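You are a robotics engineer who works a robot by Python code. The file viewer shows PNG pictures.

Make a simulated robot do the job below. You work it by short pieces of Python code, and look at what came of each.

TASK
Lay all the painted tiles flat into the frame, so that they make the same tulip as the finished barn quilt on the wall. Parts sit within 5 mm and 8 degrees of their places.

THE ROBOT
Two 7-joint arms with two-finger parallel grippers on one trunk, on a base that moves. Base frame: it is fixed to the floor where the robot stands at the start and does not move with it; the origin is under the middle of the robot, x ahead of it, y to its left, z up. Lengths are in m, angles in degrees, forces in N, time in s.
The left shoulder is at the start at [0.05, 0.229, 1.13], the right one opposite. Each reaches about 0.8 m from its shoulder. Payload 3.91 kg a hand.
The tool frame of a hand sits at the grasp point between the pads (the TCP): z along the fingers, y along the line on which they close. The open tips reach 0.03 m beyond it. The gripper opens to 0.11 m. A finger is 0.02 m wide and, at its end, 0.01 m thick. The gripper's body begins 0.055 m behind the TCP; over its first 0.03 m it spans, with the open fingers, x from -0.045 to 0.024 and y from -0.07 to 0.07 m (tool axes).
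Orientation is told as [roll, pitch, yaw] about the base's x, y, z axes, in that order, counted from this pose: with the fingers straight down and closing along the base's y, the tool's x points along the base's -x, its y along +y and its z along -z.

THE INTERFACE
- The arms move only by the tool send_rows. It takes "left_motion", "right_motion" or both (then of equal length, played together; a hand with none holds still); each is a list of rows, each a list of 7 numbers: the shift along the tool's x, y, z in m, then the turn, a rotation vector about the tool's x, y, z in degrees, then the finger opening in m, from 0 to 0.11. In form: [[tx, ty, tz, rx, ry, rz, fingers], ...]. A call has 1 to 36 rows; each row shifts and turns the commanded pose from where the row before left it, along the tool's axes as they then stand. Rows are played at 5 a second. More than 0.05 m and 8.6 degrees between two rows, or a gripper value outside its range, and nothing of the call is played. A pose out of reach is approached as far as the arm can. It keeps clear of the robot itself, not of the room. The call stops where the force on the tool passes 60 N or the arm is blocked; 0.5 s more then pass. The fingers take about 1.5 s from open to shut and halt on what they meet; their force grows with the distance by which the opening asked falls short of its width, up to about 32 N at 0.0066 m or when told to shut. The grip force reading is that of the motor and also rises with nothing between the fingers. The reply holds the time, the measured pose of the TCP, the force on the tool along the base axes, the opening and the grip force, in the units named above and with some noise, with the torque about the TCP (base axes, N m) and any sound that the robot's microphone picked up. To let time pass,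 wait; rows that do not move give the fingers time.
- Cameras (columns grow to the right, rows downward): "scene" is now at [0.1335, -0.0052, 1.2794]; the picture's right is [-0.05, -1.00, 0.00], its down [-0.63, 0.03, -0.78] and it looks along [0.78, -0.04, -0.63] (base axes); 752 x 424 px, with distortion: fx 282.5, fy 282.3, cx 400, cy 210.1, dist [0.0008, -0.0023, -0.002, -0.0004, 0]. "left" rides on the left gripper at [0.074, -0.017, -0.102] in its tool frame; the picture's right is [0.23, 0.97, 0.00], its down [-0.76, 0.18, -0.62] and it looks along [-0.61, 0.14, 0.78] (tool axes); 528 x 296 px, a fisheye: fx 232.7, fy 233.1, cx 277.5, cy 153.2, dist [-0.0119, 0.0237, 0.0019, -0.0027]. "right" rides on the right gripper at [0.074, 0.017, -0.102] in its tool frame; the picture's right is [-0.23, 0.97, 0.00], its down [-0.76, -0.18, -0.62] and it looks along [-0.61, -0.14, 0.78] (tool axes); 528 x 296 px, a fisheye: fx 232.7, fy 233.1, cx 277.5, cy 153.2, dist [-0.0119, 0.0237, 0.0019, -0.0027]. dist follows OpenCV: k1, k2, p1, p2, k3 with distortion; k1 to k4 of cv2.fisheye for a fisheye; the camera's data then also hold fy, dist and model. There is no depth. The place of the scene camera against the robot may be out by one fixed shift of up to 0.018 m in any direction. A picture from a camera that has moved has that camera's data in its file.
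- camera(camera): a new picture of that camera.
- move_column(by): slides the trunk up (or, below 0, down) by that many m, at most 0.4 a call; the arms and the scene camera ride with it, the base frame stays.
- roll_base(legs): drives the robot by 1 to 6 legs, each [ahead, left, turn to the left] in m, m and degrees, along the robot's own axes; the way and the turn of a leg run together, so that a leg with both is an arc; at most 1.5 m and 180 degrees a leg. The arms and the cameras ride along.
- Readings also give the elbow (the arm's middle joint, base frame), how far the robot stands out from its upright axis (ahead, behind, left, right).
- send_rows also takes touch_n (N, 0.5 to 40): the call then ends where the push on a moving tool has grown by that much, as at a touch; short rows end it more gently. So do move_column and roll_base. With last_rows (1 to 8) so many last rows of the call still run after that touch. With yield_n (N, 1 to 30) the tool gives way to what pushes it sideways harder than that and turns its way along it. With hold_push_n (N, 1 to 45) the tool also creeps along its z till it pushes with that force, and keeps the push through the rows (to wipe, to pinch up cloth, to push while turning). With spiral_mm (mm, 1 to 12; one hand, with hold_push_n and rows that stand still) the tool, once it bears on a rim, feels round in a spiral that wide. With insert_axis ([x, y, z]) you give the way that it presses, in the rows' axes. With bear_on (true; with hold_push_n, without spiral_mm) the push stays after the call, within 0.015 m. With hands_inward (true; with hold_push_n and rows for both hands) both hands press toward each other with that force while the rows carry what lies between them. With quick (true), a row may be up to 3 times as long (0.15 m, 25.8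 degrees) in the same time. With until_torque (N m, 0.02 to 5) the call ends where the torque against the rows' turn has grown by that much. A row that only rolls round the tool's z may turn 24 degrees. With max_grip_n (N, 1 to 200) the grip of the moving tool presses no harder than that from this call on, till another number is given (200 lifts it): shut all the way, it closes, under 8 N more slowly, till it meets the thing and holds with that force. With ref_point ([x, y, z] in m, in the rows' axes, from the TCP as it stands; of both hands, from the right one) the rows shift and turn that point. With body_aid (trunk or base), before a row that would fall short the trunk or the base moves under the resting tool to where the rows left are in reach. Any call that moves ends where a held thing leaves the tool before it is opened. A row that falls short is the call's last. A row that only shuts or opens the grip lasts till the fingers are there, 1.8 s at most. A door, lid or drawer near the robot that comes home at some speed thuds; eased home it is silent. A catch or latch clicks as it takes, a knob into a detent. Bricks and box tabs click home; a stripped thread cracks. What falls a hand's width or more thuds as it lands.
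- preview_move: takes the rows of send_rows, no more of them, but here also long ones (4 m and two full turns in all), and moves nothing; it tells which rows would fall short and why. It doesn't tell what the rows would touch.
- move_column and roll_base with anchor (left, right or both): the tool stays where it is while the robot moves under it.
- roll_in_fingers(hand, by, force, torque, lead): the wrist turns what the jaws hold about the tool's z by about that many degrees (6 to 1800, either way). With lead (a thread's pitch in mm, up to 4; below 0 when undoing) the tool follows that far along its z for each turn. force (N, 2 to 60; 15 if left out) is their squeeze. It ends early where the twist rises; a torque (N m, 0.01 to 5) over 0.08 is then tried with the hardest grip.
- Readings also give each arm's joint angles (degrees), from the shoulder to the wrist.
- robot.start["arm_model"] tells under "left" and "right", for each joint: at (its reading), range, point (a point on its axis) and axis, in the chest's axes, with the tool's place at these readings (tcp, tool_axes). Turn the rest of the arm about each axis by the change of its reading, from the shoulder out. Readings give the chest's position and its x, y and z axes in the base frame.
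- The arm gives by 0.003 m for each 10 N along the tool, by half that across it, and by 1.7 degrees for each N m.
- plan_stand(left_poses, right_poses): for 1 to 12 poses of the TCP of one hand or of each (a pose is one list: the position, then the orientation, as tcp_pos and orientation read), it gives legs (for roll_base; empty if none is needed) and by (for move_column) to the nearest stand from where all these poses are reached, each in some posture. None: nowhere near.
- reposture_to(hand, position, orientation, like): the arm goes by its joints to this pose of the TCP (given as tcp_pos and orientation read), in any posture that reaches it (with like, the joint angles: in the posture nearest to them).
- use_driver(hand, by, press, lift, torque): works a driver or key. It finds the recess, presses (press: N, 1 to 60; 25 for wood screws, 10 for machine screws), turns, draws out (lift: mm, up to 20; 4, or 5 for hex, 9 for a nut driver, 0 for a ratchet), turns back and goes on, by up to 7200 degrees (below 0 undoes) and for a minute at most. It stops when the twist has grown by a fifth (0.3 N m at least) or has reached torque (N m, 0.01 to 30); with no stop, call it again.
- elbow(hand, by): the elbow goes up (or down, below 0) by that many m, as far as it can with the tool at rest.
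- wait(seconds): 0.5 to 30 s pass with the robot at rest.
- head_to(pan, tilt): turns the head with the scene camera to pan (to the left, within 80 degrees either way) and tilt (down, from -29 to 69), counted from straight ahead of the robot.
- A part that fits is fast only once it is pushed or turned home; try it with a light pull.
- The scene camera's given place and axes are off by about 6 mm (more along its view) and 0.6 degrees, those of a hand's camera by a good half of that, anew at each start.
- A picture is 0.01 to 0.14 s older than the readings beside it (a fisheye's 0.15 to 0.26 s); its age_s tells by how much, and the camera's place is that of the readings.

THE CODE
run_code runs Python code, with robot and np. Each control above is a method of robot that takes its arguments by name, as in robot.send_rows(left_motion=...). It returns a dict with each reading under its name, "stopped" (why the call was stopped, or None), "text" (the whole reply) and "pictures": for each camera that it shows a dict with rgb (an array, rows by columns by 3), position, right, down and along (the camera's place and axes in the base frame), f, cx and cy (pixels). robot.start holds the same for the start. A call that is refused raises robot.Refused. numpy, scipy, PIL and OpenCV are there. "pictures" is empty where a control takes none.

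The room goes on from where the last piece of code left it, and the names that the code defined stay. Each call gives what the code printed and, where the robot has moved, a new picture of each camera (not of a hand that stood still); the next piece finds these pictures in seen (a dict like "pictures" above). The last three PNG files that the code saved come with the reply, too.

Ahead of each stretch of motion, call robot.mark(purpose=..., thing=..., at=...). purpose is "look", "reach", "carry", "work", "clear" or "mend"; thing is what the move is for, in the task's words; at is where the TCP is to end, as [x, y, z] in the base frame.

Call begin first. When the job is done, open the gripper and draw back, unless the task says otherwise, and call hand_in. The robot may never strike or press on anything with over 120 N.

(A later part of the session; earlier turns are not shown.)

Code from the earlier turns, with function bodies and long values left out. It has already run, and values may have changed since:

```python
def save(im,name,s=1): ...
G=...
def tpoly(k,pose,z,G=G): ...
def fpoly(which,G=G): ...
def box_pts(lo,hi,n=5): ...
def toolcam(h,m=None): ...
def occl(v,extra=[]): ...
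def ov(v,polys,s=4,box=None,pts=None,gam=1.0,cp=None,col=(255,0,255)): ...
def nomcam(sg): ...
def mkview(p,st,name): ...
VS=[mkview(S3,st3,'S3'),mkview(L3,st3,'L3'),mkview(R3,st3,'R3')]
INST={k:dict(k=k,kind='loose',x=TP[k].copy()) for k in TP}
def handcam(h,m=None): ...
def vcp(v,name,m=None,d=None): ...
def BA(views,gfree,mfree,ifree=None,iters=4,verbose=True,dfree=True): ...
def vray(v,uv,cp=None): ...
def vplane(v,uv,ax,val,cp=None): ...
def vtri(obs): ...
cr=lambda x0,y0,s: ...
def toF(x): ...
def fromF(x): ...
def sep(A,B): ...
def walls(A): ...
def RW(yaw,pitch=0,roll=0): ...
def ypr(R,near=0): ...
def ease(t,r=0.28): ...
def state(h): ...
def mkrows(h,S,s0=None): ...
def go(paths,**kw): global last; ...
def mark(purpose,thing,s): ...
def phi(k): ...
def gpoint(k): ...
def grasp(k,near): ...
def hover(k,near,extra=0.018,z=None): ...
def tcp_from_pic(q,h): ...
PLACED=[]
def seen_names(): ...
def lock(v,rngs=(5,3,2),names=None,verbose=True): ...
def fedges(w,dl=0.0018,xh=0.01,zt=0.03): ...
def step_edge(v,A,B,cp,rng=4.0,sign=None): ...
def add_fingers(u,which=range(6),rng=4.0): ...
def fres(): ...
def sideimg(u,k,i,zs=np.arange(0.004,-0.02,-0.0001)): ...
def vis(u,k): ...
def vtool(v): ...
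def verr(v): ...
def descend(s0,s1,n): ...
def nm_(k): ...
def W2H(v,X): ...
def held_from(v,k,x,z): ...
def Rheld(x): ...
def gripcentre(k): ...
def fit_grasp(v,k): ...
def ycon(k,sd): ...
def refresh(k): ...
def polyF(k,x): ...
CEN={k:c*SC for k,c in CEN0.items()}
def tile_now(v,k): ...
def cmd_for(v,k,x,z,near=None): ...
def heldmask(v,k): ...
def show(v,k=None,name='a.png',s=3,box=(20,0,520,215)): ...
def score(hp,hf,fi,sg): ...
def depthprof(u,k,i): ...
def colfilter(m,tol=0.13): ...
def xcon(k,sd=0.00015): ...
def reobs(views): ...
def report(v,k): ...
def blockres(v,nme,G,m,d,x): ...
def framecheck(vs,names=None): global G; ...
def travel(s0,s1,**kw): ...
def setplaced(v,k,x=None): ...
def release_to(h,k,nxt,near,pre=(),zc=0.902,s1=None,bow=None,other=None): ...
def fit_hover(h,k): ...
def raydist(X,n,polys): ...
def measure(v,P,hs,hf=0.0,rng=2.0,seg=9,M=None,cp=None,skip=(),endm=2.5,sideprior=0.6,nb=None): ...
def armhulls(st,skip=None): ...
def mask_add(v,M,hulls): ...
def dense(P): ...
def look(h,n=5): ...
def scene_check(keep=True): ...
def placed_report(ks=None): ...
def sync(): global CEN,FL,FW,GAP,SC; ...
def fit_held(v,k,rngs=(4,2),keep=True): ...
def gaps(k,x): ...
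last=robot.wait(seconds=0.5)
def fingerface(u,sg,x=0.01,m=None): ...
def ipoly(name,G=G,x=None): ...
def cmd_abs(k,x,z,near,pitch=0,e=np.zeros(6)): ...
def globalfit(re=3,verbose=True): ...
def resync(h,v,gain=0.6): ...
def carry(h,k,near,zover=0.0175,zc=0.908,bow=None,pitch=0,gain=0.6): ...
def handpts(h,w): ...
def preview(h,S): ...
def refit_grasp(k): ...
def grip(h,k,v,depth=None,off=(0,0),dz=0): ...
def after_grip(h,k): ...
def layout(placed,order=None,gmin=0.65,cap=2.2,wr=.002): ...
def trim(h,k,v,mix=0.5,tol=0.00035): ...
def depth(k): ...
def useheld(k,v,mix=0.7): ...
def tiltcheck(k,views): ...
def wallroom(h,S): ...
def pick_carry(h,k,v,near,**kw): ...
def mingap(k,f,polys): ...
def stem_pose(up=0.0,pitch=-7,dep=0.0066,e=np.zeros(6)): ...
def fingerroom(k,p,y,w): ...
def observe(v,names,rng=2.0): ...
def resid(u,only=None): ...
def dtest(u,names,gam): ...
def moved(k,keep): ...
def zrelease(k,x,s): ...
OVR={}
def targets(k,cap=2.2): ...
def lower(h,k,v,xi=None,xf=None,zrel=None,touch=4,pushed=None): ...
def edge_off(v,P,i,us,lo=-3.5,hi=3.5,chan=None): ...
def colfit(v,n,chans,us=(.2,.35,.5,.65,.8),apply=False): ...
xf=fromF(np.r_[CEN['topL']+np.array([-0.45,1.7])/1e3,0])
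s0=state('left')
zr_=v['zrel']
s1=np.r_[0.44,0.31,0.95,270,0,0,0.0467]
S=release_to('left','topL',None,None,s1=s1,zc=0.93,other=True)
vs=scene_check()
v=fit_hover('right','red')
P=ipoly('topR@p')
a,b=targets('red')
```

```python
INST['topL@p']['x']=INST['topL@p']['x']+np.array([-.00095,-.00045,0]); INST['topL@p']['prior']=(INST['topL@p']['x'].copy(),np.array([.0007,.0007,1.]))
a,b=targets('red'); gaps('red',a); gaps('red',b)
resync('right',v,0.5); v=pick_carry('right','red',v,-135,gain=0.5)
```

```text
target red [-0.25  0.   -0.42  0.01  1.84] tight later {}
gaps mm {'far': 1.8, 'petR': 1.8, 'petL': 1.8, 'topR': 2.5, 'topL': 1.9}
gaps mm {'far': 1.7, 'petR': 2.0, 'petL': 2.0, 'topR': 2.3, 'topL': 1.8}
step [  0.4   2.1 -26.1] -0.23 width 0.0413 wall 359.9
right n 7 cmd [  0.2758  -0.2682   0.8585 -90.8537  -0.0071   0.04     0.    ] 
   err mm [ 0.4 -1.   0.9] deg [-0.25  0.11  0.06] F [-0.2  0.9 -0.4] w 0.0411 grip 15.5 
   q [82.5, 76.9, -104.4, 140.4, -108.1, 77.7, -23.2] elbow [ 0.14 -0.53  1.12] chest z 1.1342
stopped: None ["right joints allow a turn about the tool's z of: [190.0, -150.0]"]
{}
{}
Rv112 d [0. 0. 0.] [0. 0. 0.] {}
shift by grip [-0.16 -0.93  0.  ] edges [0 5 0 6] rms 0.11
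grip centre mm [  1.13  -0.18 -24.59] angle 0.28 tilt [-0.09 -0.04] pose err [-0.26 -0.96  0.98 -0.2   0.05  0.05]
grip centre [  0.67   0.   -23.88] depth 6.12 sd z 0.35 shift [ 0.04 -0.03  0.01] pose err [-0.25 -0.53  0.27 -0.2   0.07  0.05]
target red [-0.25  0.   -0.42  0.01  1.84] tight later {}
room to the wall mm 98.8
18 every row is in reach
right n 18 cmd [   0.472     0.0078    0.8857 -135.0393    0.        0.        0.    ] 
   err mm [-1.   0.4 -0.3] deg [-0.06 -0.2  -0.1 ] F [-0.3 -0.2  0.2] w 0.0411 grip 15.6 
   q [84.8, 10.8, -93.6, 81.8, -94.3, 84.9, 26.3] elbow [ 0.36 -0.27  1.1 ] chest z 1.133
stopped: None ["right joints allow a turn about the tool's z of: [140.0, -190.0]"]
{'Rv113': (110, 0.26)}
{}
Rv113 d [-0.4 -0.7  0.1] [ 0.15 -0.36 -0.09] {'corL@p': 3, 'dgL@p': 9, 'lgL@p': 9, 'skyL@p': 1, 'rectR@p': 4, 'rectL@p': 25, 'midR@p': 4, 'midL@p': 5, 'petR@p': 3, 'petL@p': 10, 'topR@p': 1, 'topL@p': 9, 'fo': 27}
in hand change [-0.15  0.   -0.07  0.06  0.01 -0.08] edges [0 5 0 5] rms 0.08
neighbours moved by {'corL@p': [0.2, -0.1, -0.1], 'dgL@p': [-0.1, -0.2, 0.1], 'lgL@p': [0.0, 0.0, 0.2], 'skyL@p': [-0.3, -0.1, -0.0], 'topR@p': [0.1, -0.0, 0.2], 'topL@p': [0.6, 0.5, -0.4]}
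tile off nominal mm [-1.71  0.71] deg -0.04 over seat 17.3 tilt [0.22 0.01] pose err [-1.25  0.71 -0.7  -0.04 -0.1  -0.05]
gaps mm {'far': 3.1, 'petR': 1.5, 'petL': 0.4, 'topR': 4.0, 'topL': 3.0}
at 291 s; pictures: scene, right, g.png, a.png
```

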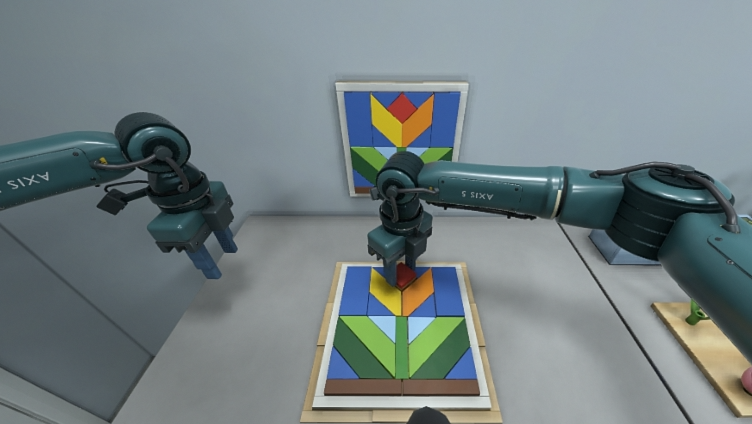

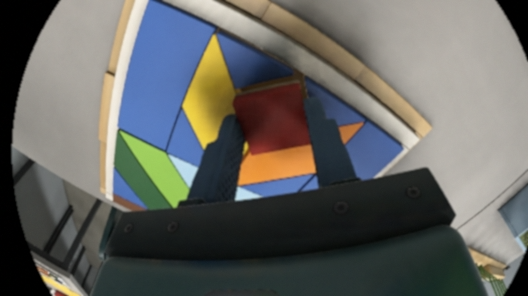

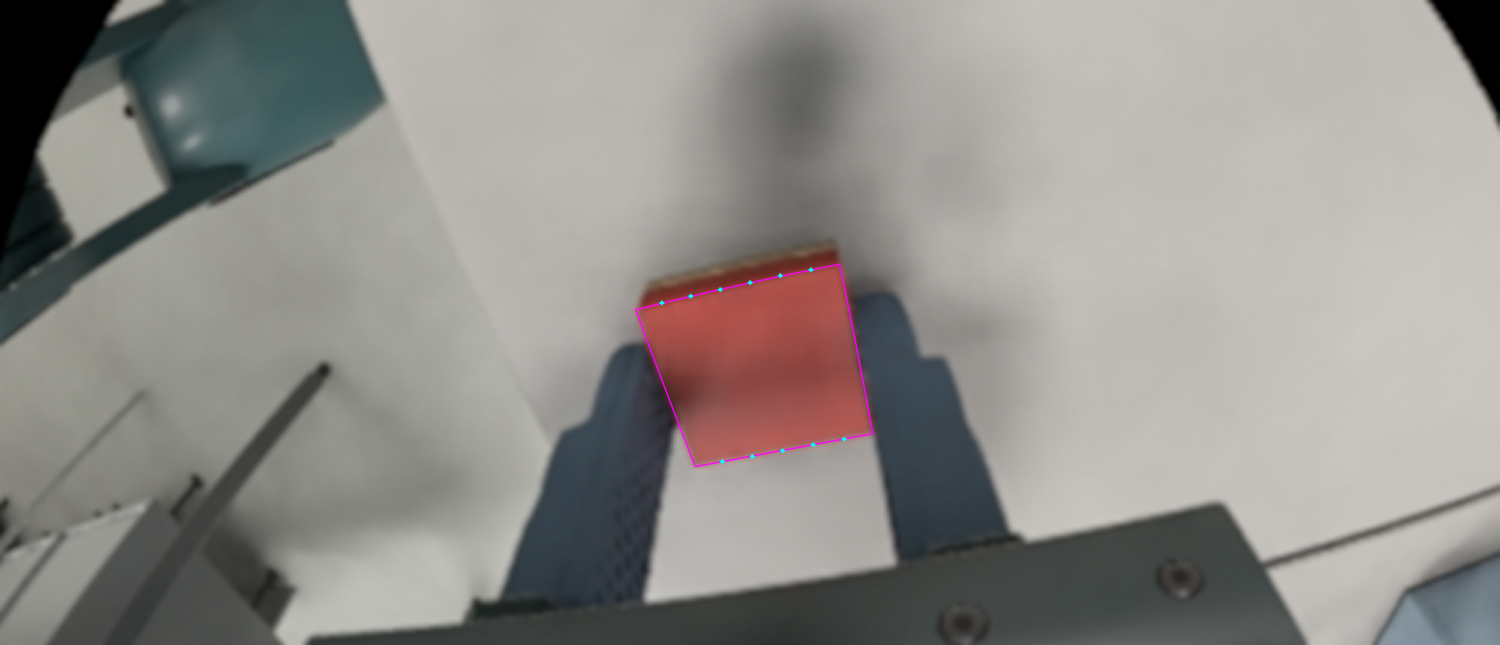

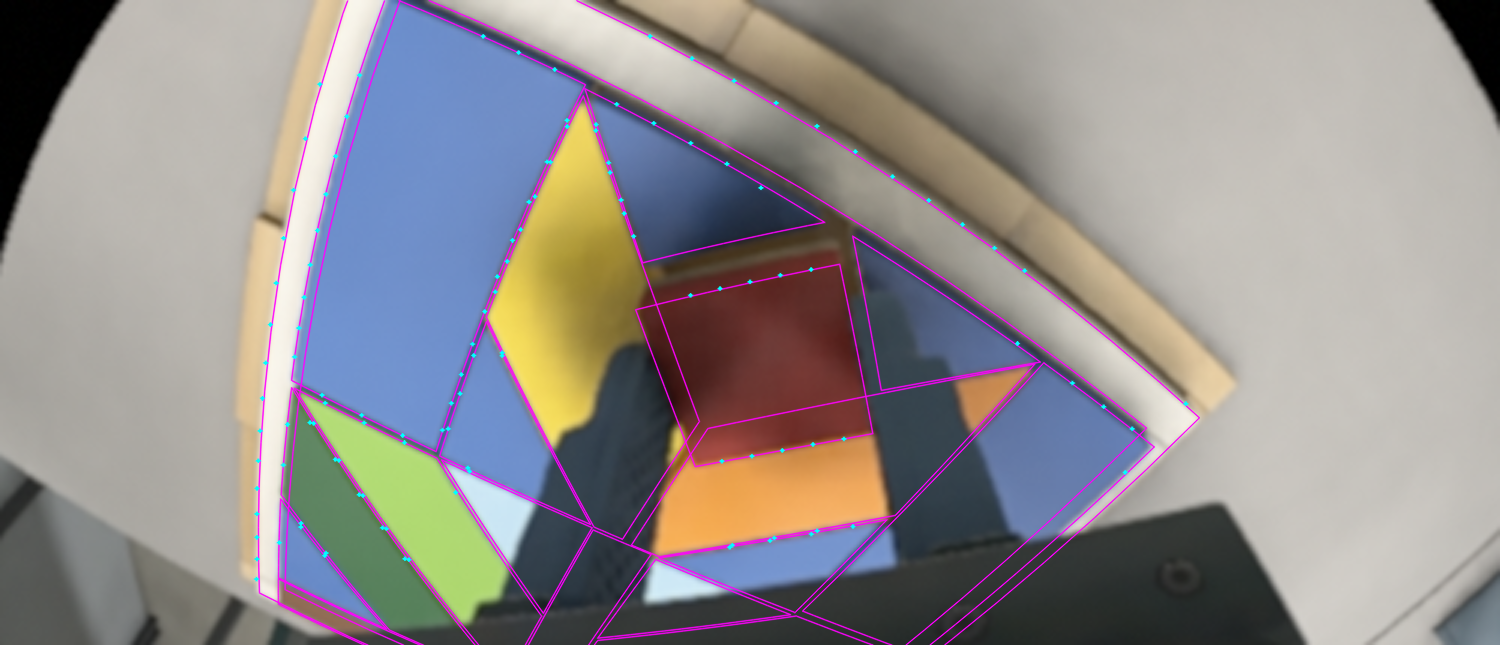

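```python
globalfit(verbose=False); placed_report(['rectL','rectR','petR','petL','topR','topL'])
useheld('red',v,0.5); report(v,'red')
OVR['red']=((-0.15,-0.05),(-0.25,-0.05))
a,b=targets('red'); gaps('red',a); gaps('red',b)
v=lower('right','red',v,touch=3)
```

```text
fit 18.9s
   rectL off mm [0.7  0.61] deg -0.06
   rectR off mm [ 0.07 -0.62] deg -0.04
   petR off mm [-0.99 -0.86] deg 0.77
   petL off mm [-0.75  0.85] deg 0.29
   topR off mm [-0.11 -1.75] deg -0.06
   topL off mm [-0.24  2.41] deg -0.55
tile off nominal mm [-1.64  0.77] deg -0.1 over seat 17.3 tilt [0.26 0.04] pose err [-1.25  0.71 -0.75 -0.07 -0.1  -0.07]
target red [-0.25 -0.01 -0.42 -0.02  1.85] tight later {}
gaps mm {'far': 1.6, 'petR': 2.0, 'petL': 2.1, 'topR': 2.3, 'topL': 2.5}
gaps mm {'far': 1.7, 'petR': 1.9, 'petL': 2.0, 'topR': 2.4, 'topL': 2.6}
target red [-0.25 -0.01 -0.42 -0.02  1.85] tight later {}
release height 7.7 correction [ 1.49 -0.82 -0.4   0.1 ]
right n 11 cmd [   0.4734    0.007     0.8761 -134.9343    0.        0.        0.    ] 
   err mm [-2.   0.7 -2.1] deg [-0.17 -0.3  -0.1 ] F [0.2 1.6 0.4] w 0.0411 grip 15.3 
   q [84.0, 10.8, -94.1, 81.3, -94.9, 84.1, 25.9] elbow [ 0.36 -0.27  1.1 ] chest z 1.133
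stopped: None ["right joints allow a turn about the tool's z of: [150.0, -190.0]"]
{'Rv114': (106, 0.17)}
{}
Rv114 d [-0.7 -1.   1.4] [ 0.05 -0.32 -0.08] {'corL@p': 2, 'dgL@p': 7, 'lgL@p': 9, 'skyL@p': 2, 'rectR@p': 3, 'rectL@p': 27, 'midL@p': 5, 'petL@p': 12, 'topL@p': 10, 'fo': 28, 'topR@p': 1}
in hand change [-0.08  0.   -0.38  0.12  0.01 -0.15] edges [0 5 0 4] rms 0.57
neighbours moved by {'corL@p': [0.2, -0.1, -0.1], 'dgL@p': [-0.2, -0.3, 0.1], 'lgL@p': [0.0, 0.1, 0.2], 'skyL@p': [-0.3, -0.0, 0.0], 'topR@p': [0.0, -0.0, 0.2]}
tile off nominal mm [-0.63 -0.3 ] deg -0.03 over seat 8.3 tilt [0.26 0.11] pose err [-1.62  0.48 -0.14 -0.1  -0.16 -0.02]
gaps mm {'far': 2.1, 'petR': 1.5, 'petL': 1.9, 'topR': 2.5, 'topL': 3.2}
at 293 s; pictures: scene, right, a.png
```

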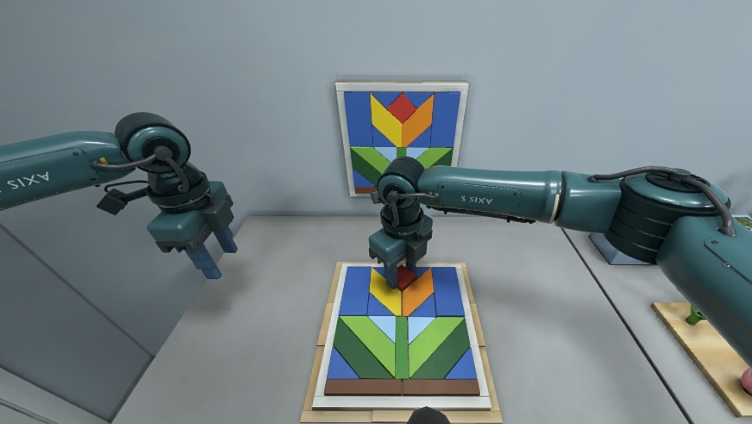

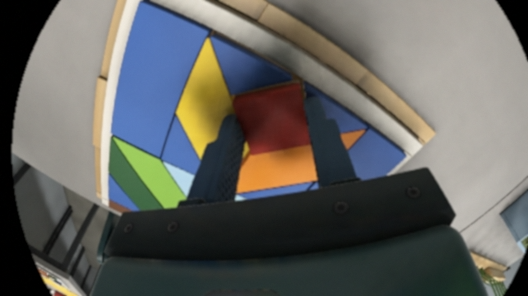

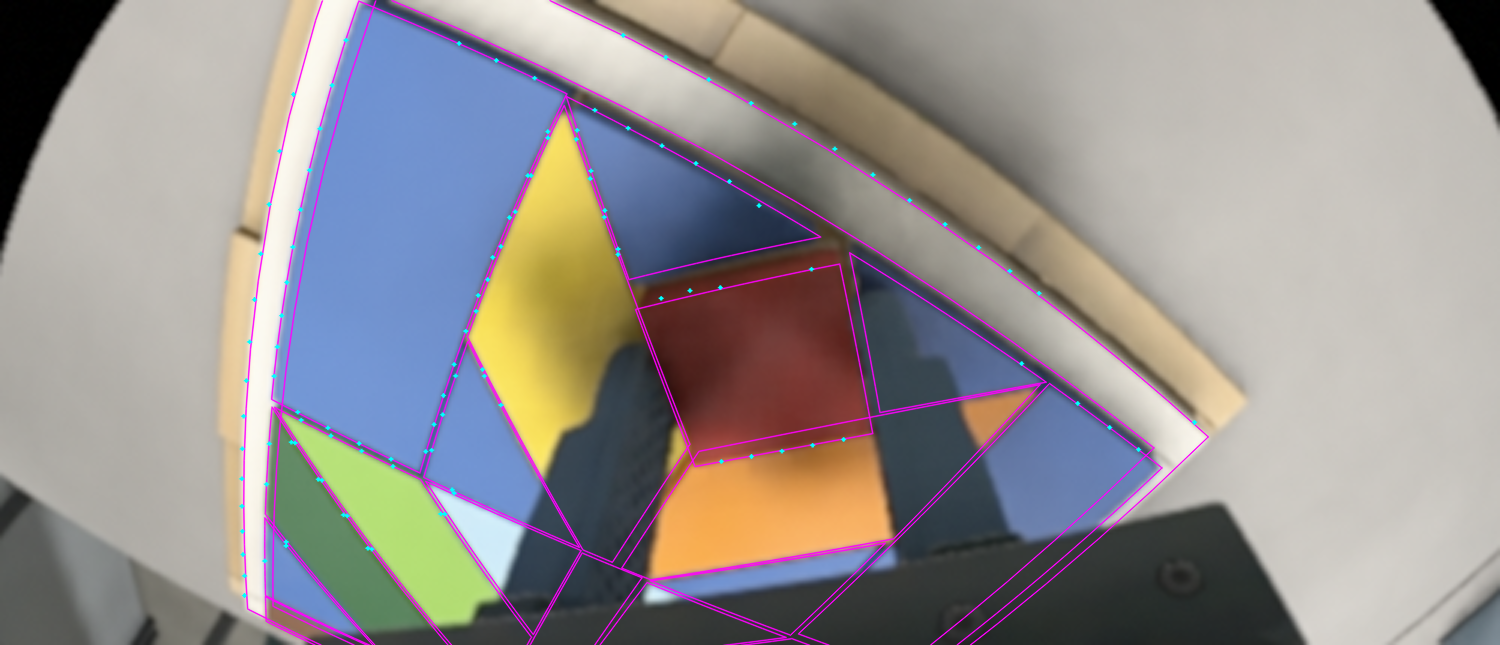

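```python
resync('right',v,0.5); setplaced(v,'red')
s0=state('right'); o=s0.copy(); o[6]=0.0593
up=o.copy(); up[2]=0.93
S=[o]+[o+(up-o)*u for u in (0.08,0.3,0.62,0.88,1,1,1)]
print(preview('right',S))
mark('clear',nm_('red'),up); r=go({'right':S})
v=look('right'); lock(v,(4,2)); v['names']=seen_names(); VS.append(v); resid(v); show(v)
save(ov(v,[],3,(20,0,520,215),gam=.7),'b.png')
vs=scene_check()
```

```text
room to the wall mm 98.1
every row is in reach
right n 8 cmd [   0.4726    0.0072    0.93   -134.9828   -0.0798   -0.0079    0.0593] 
   err mm [-1.4  0.3  0.6] deg [-0.12 -0.22 -0.09] F [-0.5 -0.6 -0.7] w 0.0591 grip 0.1 
   q [88.8, 11.3, -90.8, 82.7, -90.9, 89.0, 26.4] elbow [ 0.36 -0.27  1.13] chest z 1.133
stopped: None ["right joints allow a turn about the tool's z of: [140.0, -190.0]"]
{'Rv115': (147, 0.27)}
{}
Rv115 d [-0.1 -0.5 -0.5] [ 0.07 -0.12  0.01] {'brL@p': 4, 'corL@p': 6, 'dgL@p': 9, 'lgL@p': 7, 'lgR@p': 3, 'skyR@p': 6, 'rectR@p': 4, 'rectL@p': 19, 'midR@p': 9, 'midL@p': 5, 'petR@p': 10, 'petL@p': 14, 'topR@p': 5, 'topL@p': 11, 'red@p': 12, 'fo': 23}
Rv115 {'brL@p': {0: 1.0, 2: 0.4}, 'corL@p': {0: 0.1, 1: -0.4, 2: -0.1}, 'dgL@p': {0: -0.0, 1: 0.1, 3: 0.4}, 'lgL@p': {0: -0.4, 3: -0.1}, 'lgR@p': {0: 0.2}, 'skyR@p': {1: -0.1, 2: -0.3}, 'rectR@p': {0: -0.2, 1: -0.3}, 'rectL@p': {0: 0.2, 1: 0.3, 2: -0.0, 3: 0.0}, 'midR@p': {0: 0.3, 1: 0.3, 2: 0.2}, 'midL@p': {0: -0.1, 1: 0.5, 2: 0.3}, 'petR@p': {0: 0.1, 2: -0.1, 4: -0.0}, 'petL@p': {0: -0.4, 1: -0.3, 3: -0.0, 4: -0.1}, 'topR@p': {0: -0.0, 2: -0.5}, 'topL@p': {0: 0.2, 1: -1.0, 2: -0.4}, 'red@p': {0: 0.1, 1: 0.1, 2: 1.0, 3: 0.1}, 'fo': {1: 0.4, 2: 0.0}}
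scene residuals px {'brR@p': (18, 0.31), 'brL@p': (18, 0.27), 'corL@p': (10, 0.08), 'dgL@p': (18, 0.08), 'lgL@p': (18, 0.12), 'skyL@p': (8, 0.22), 'stem@p': (12, 0.19), 'corR@p': (10, 0.08), 'dgR@p': (17, 0.13), 'lgR@p': (17, 0.11), 'skyR@p': (8, 0.2), 'rectR@p': (9, 0.13), 'rectL@p': (6, 0.21), 'midR@p': (7, 0.24), 'midL@p': (7, 0.28), 'petR@p': (6, 0.14), 'petL@p': (5, 0.08)}
at 295 s; pictures: scene, right, a.png, b.png
```

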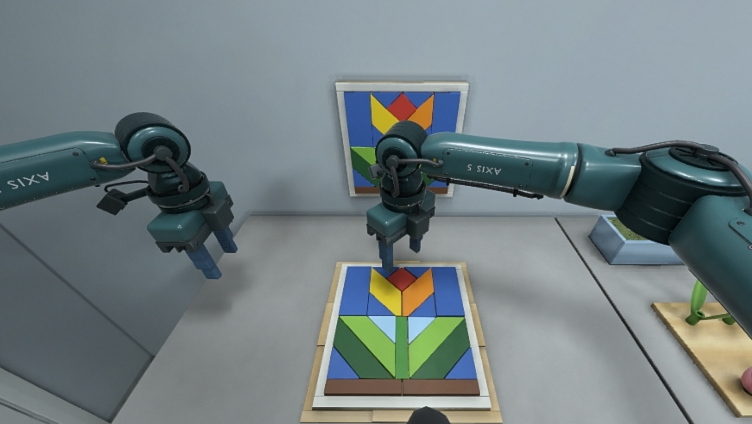

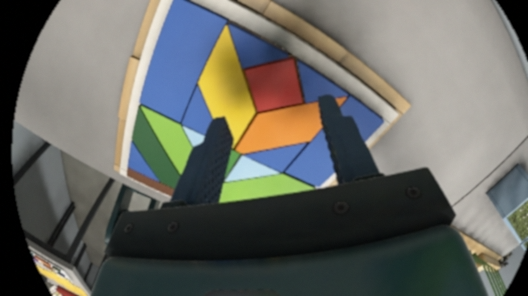

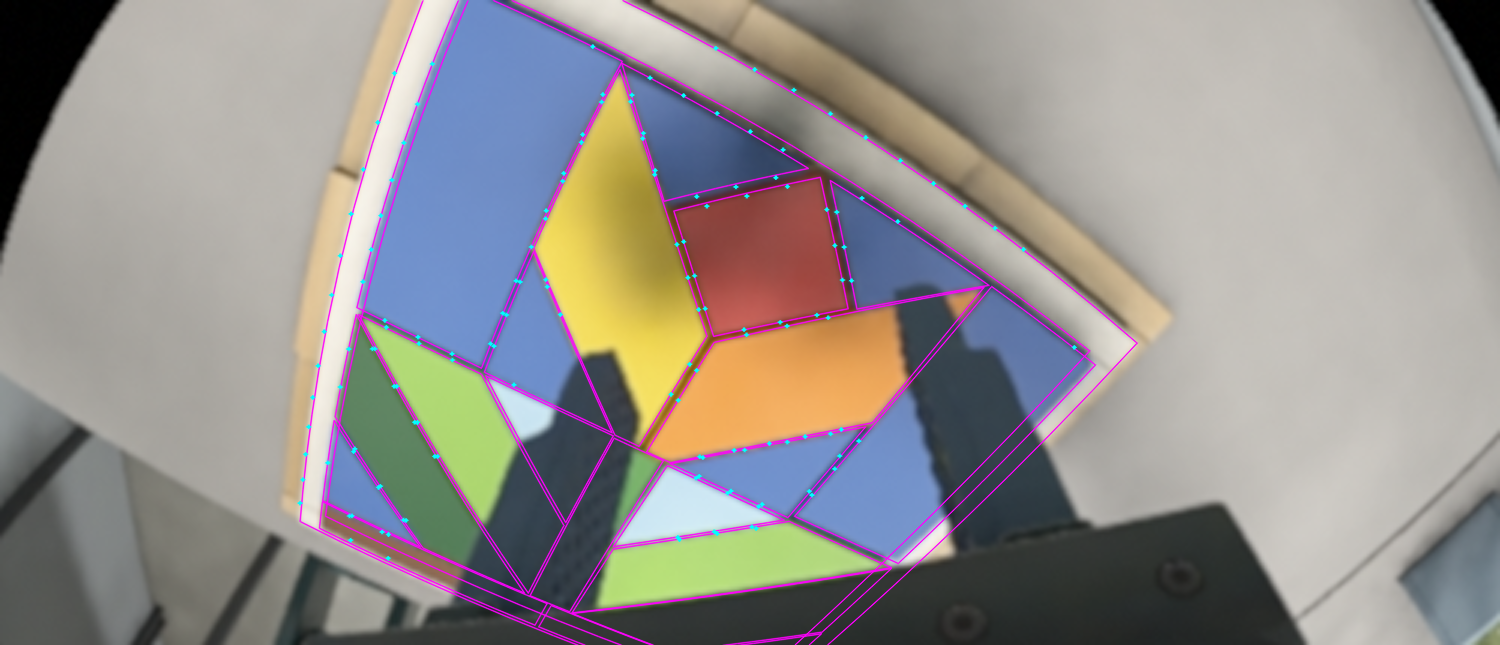

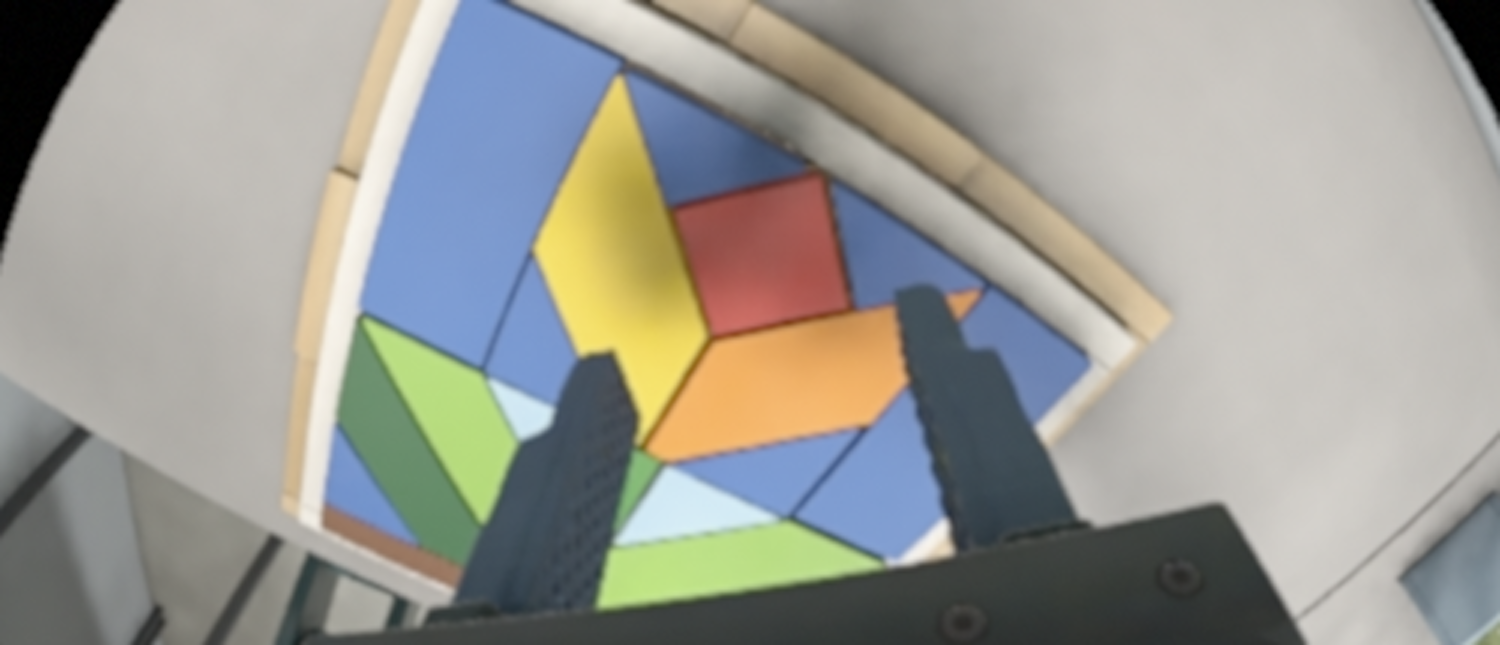

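```python
globalfit(verbose=False); placed_report()
for k in PLACED:
    try: tiltcheck(k,VS[-24:])
    except Exception as e: print(k,'err',e)
```

```text
fit 27.4s
   brR off mm [-0.57 -0.51] deg -0.09
   brL off mm [-0.42  0.37] deg 0.12
   corL off mm [-1.04  0.48] deg 0.34
   dgL off mm [-0.27  0.69] deg -0.35
   lgL off mm [-0.55  0.01] deg -0.03
   skyL off mm [0.07 0.14] deg 0.31
   stem off mm [-0.84  0.24] deg 0.51
   corR off mm [-1.22 -0.41] deg 0.07
   dgR off mm [-1.51  0.2 ] deg -0.29
   lgR off mm [-1.82 -0.51] deg -0.24
   skyR off mm [-2.   -0.21] deg -0.43
   rectR off mm [ 0.11 -0.62] deg -0.04
   rectL off mm [0.71 0.62] deg -0.06
   midR off mm [-1.65  0.01] deg 0.16
   midL off mm [-0.21  0.37] deg 0.19
   petR off mm [-1.   -0.87] deg 0.75
   petL off mm [-0.7   0.91] deg 0.31
   topR off mm [ 0.01 -1.7 ] deg 0.1
   topL off mm [-0.13  2.37] deg -0.45
   red off mm [-0.76 -0.5 ] deg 0.05
brR shift [ 0. -0.  0.] dz -0.1 tilt [ 0.1 -1.2] sd [0.1 0.1 0.4] corner heights [ 0.1  0.2 -0.2 -0.3]
brL shift [-0.1 -0.1 -0. ] dz -0.0 tilt [ 0.1 -0.7] sd [0.1 0.1 0.4] corner heights [-0.  -0.2 -0.   0.2]
corL shift [ 0.1 -0.1 -0. ] dz 0.1 tilt [-0.1  0.1] sd [0.1 0.4 0.4] corner heights [-0.   0.1  0.2]
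dgL shift [-0.1 -0.2  0.1] dz 0.0 tilt [ 0. -0.] sd [0.1 0.2 0.2] corner heights [0.1 0.  0.  0. ]
lgL shift [0.1 0.1 0.1] dz 0.1 tilt [-0.2 -0.1] sd [0.1 0.2 0.2] corner heights [-0.1  0.1  0.2  0.1]
skyL shift [-0.1  0.  -0. ] dz 0.1 tilt [-0.1 -0.3] sd [0.1 0.4 0.4] corner heights [ 0.1 -0.   0.2]
stem shift [ 0.  0. -0.] dz 0.0 tilt [0.5 0.1] sd [0.1 0.5 0.2] corner heights [ 0.2  0.  -0.1  0.1]
corR shift [ 0.1 -0.1 -0. ] dz -0.0 tilt [0.3 0.4] sd [0.2 0.7 0.6] corner heights [ 0.2  0.  -0.3]
dgR shift [-0.  -0.  -0.1] dz -0.1 tilt [0.3 0. ] sd [0.1 0.3 0.3] corner heights [ 0.3 -0.  -0.4 -0.4]
lgR shift [-0.1  0.1 -0. ] dz 0.1 tilt [ 0.3 -0.2] sd [0.1 0.2 0.2] corner heights [ 0.2  0.2  0.  -0.1]
skyR shift [-0.   0.   0.1] dz 0.1 tilt [-0.3 -0. ] sd [0.1 0.5 0.4] corner heights [0.  0.  0.3]
rectR shift [ 0.1 -0.  -0. ] dz 0.0 tilt [0.2 0.2] sd [0.1 0.3 0.1] corner heights [-0.3 -0.1  0.3  0.1]
rectL shift [-0.   0.1  0.1] dz -0.1 tilt [-0.2  0.1] sd [0.1 0.1 0.1] corner heights [-0.   0.1 -0.2 -0.3]
midR shift [ 0.  0. -0.] dz 0.2 tilt [ 0.3 -0.6] sd [0.2 0.6 0.6] corner heights [ 0.1 -0.1  0.5]
midL shift [-0.  0.  0.] dz 0.1 tilt [-0.  -0.5] sd [0.1 0.4 0.5] corner heights [ 0.4 -0.  -0. ]
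petR shift [ 0.1 -0.1 -0.1] dz 0.2 tilt [-0.5  0. ] sd [0.2 0.5 0.4] corner heights [-0.1 -0.   0.   0.4  0.4]
petL shift [-0.  0.  0.] dz 0.1 tilt [0.7 0.5] sd [0.1 0.4 0.3] corner heights [-0.1  0.4  0.3  0.2 -0.2]
topR shift [ 0.1 -0.1 -0.2] dz -0.5 tilt [1. 1.] sd [0.3 1.  1.7] corner heights [-0.2 -0.2 -1.2]
topL shift [ 0.7 -0.4  0.5] dz 2.8 tilt [-1.2  2.1] sd [1.4 4.3 2.7] corner heights [1.9 3.5 3.1]
red shift [-0.4 -0.3  0.1] dz -0.7 tilt [ 1.4 -1.6] sd [1.6 2.  2.5] corner heights [-1.5 -1.4  0.1  0. ]
at 295 s; pictures: none, as the robot has not moved
```

```python
s0=state('right'); s1=np.r_[0.44,-0.28,0.96,s0[3],0,0,s0[6]]
n=10; us=[(1-np.cos(np.pi*i/n))/2 for i in range(1,n+1)]; S=[s0+(s1-s0)*u for u in us]+[s1,s1]
print(preview('right',S))
mark('clear',nm_('red'),s1); r=go({'right':S})
vs=scene_check()
save(ov(vs,[],6,(305,250,500,420)),'s0.png')
save(ov(vs,[],8,(330,75,475,205)),'w.png')
save(ov(vs,[ipoly(k+'@p') for k in PLACED],8,(330,255,480,340)),'s.png')
```

```text
room to the wall mm 98.9
every row is in reach
right n 12 cmd [   0.44     -0.28      0.96   -134.9828    0.        0.        0.0593] 
   err mm [1.3 0.7 0.3] deg [-0.02 -0.1  -0.2 ] F [-0.9 -0.7  0.6] w 0.0591 grip 0.0 
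   q [90.9, 59.6, -88.2, 107.1, -88.7, 92.3, 2.4] elbow [ 0.22 -0.49  1.13] chest z 1.1345
stopped: None ["right joints allow a turn about the tool's z of: [170.0, -170.0]"]
scene residuals px {'brR@p': (18, 0.36), 'brL@p': (18, 0.34), 'corL@p': (10, 0.11), 'dgL@p': (17, 0.12), 'lgL@p': (17, 0.12), 'skyL@p': (8, 0.09), 'stem@p': (12, 0.2), 'corR@p': (10, 0.06), 'dgR@p': (17, 0.09), 'lgR@p': (17, 0.06), 'skyR@p': (8, 0.09), 'rectR@p': (10, 0.15), 'rectL@p': (6, 0.15), 'midR@p': (7, 0.13), 'midL@p': (7, 0.1), 'petR@p': (7, 0.15), 'petL@p': (5, 0.08)}
at 297 s; pictures: scene, right, s0.png, w.png, s.png
```

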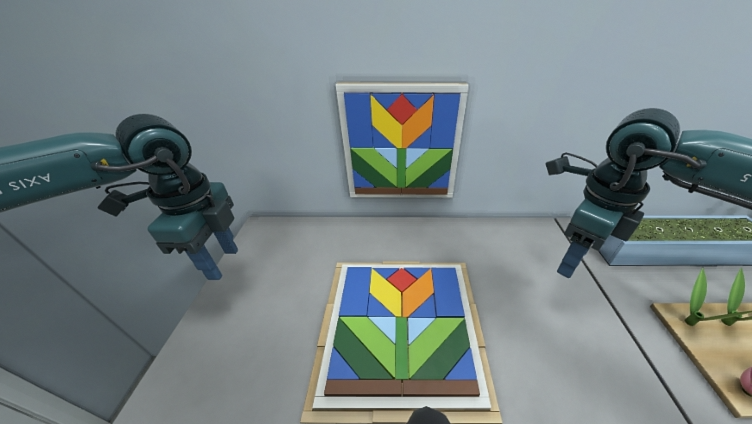

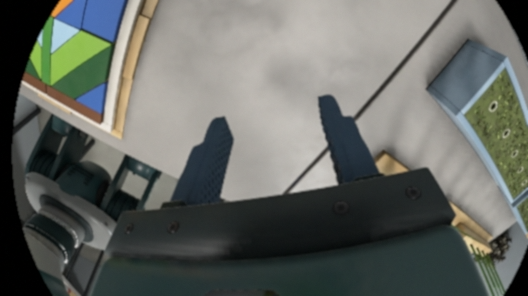

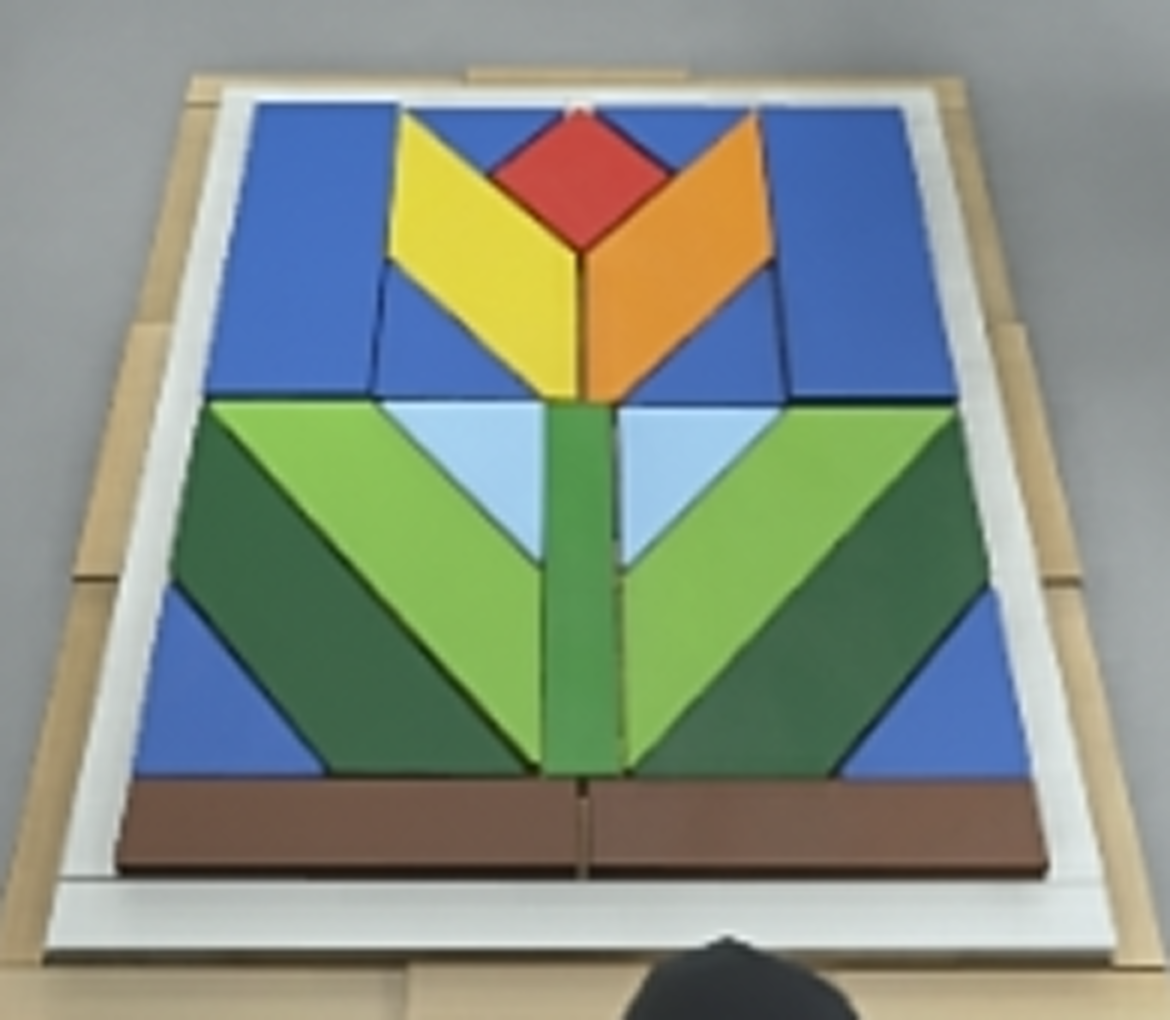

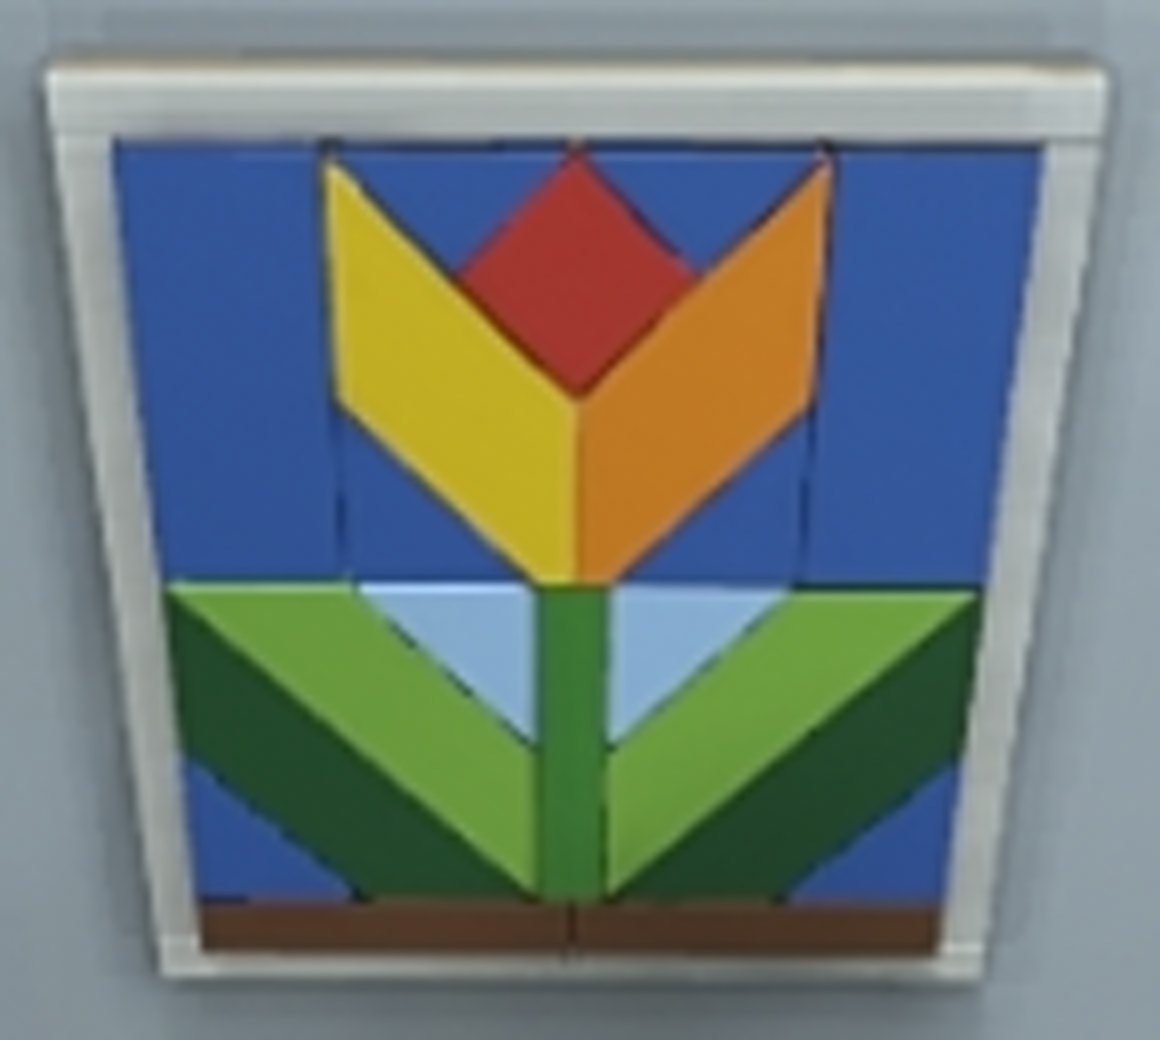

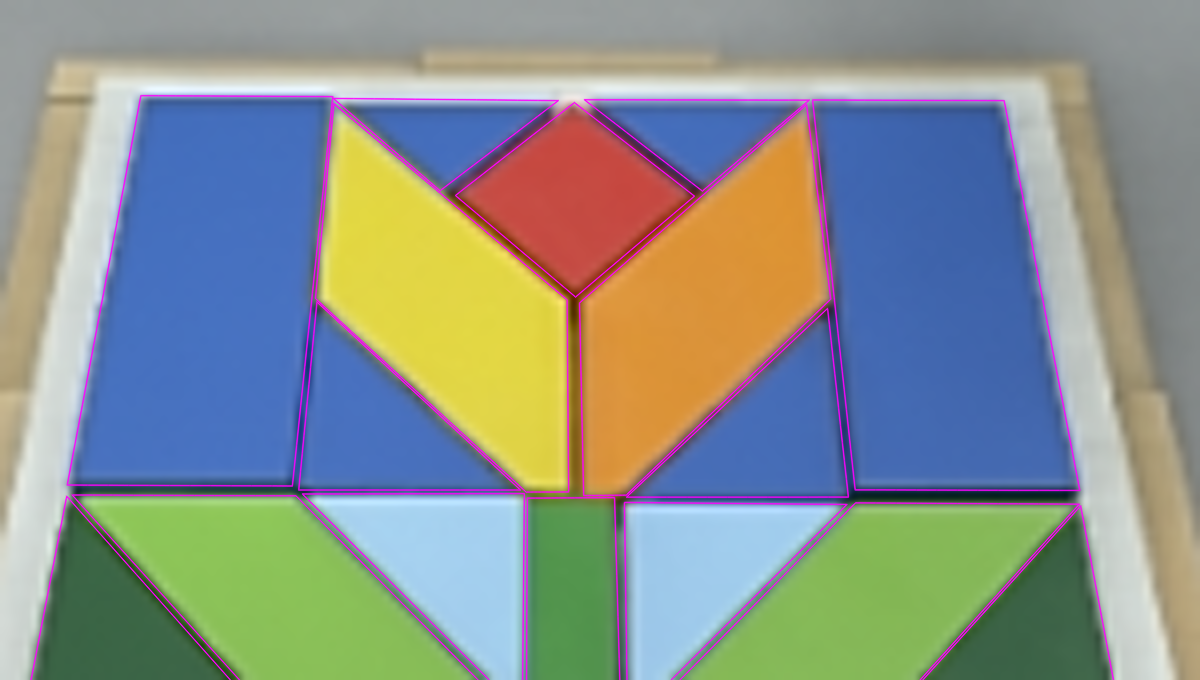

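```python
P=ipoly('red@p')
for i in range(4): print('red edge',i,np.round(P[i,:2]*1e3),np.array(edge_off(vs,P,i,[.3,.5,.7],lo=-2,hi=0.9,chan=(1,0,0))))
for n in ['topL@p','topR@p','rectL@p','rectR@p']:
    P=ipoly(n)
    for i in range(len(P)):
        a_,b_=P[i],P[(i+1)%len(P)]
        if a_[0]>0.495 and b_[0]>0.495: print(n,'far edge',np.array(edge_off(vs,P,i,[.3,.5,.7],lo=-2.2,hi=2.2,chan=(-1,0,0))))
print(last['left_width'],last['right_width'])
```

```text
red edge 0 [442.   7.] [-2.4  -2.37 -2.78]
red edge 1 [471. -22.] [-0.47 -0.42 -0.43]
red edge 2 [500.   7.] [-0.35 -0.24 -0.43]
red edge 3 [471.  36.] [-2.18 -2.01 -2.26]
topL@p far edge [-1.19 -1.34 -1.45]
topR@p far edge [-0.53 -0.25 -0.3 ]
rectL@p far edge [-0.04 -0.1  -0.19]
rectR@p far edge [-0.58 -0.64 -0.72]
0.0464 0.0591
at 297 s; pictures: none, as the robot has not moved
```

Request:
hand_in()

```text
Handed in.
```

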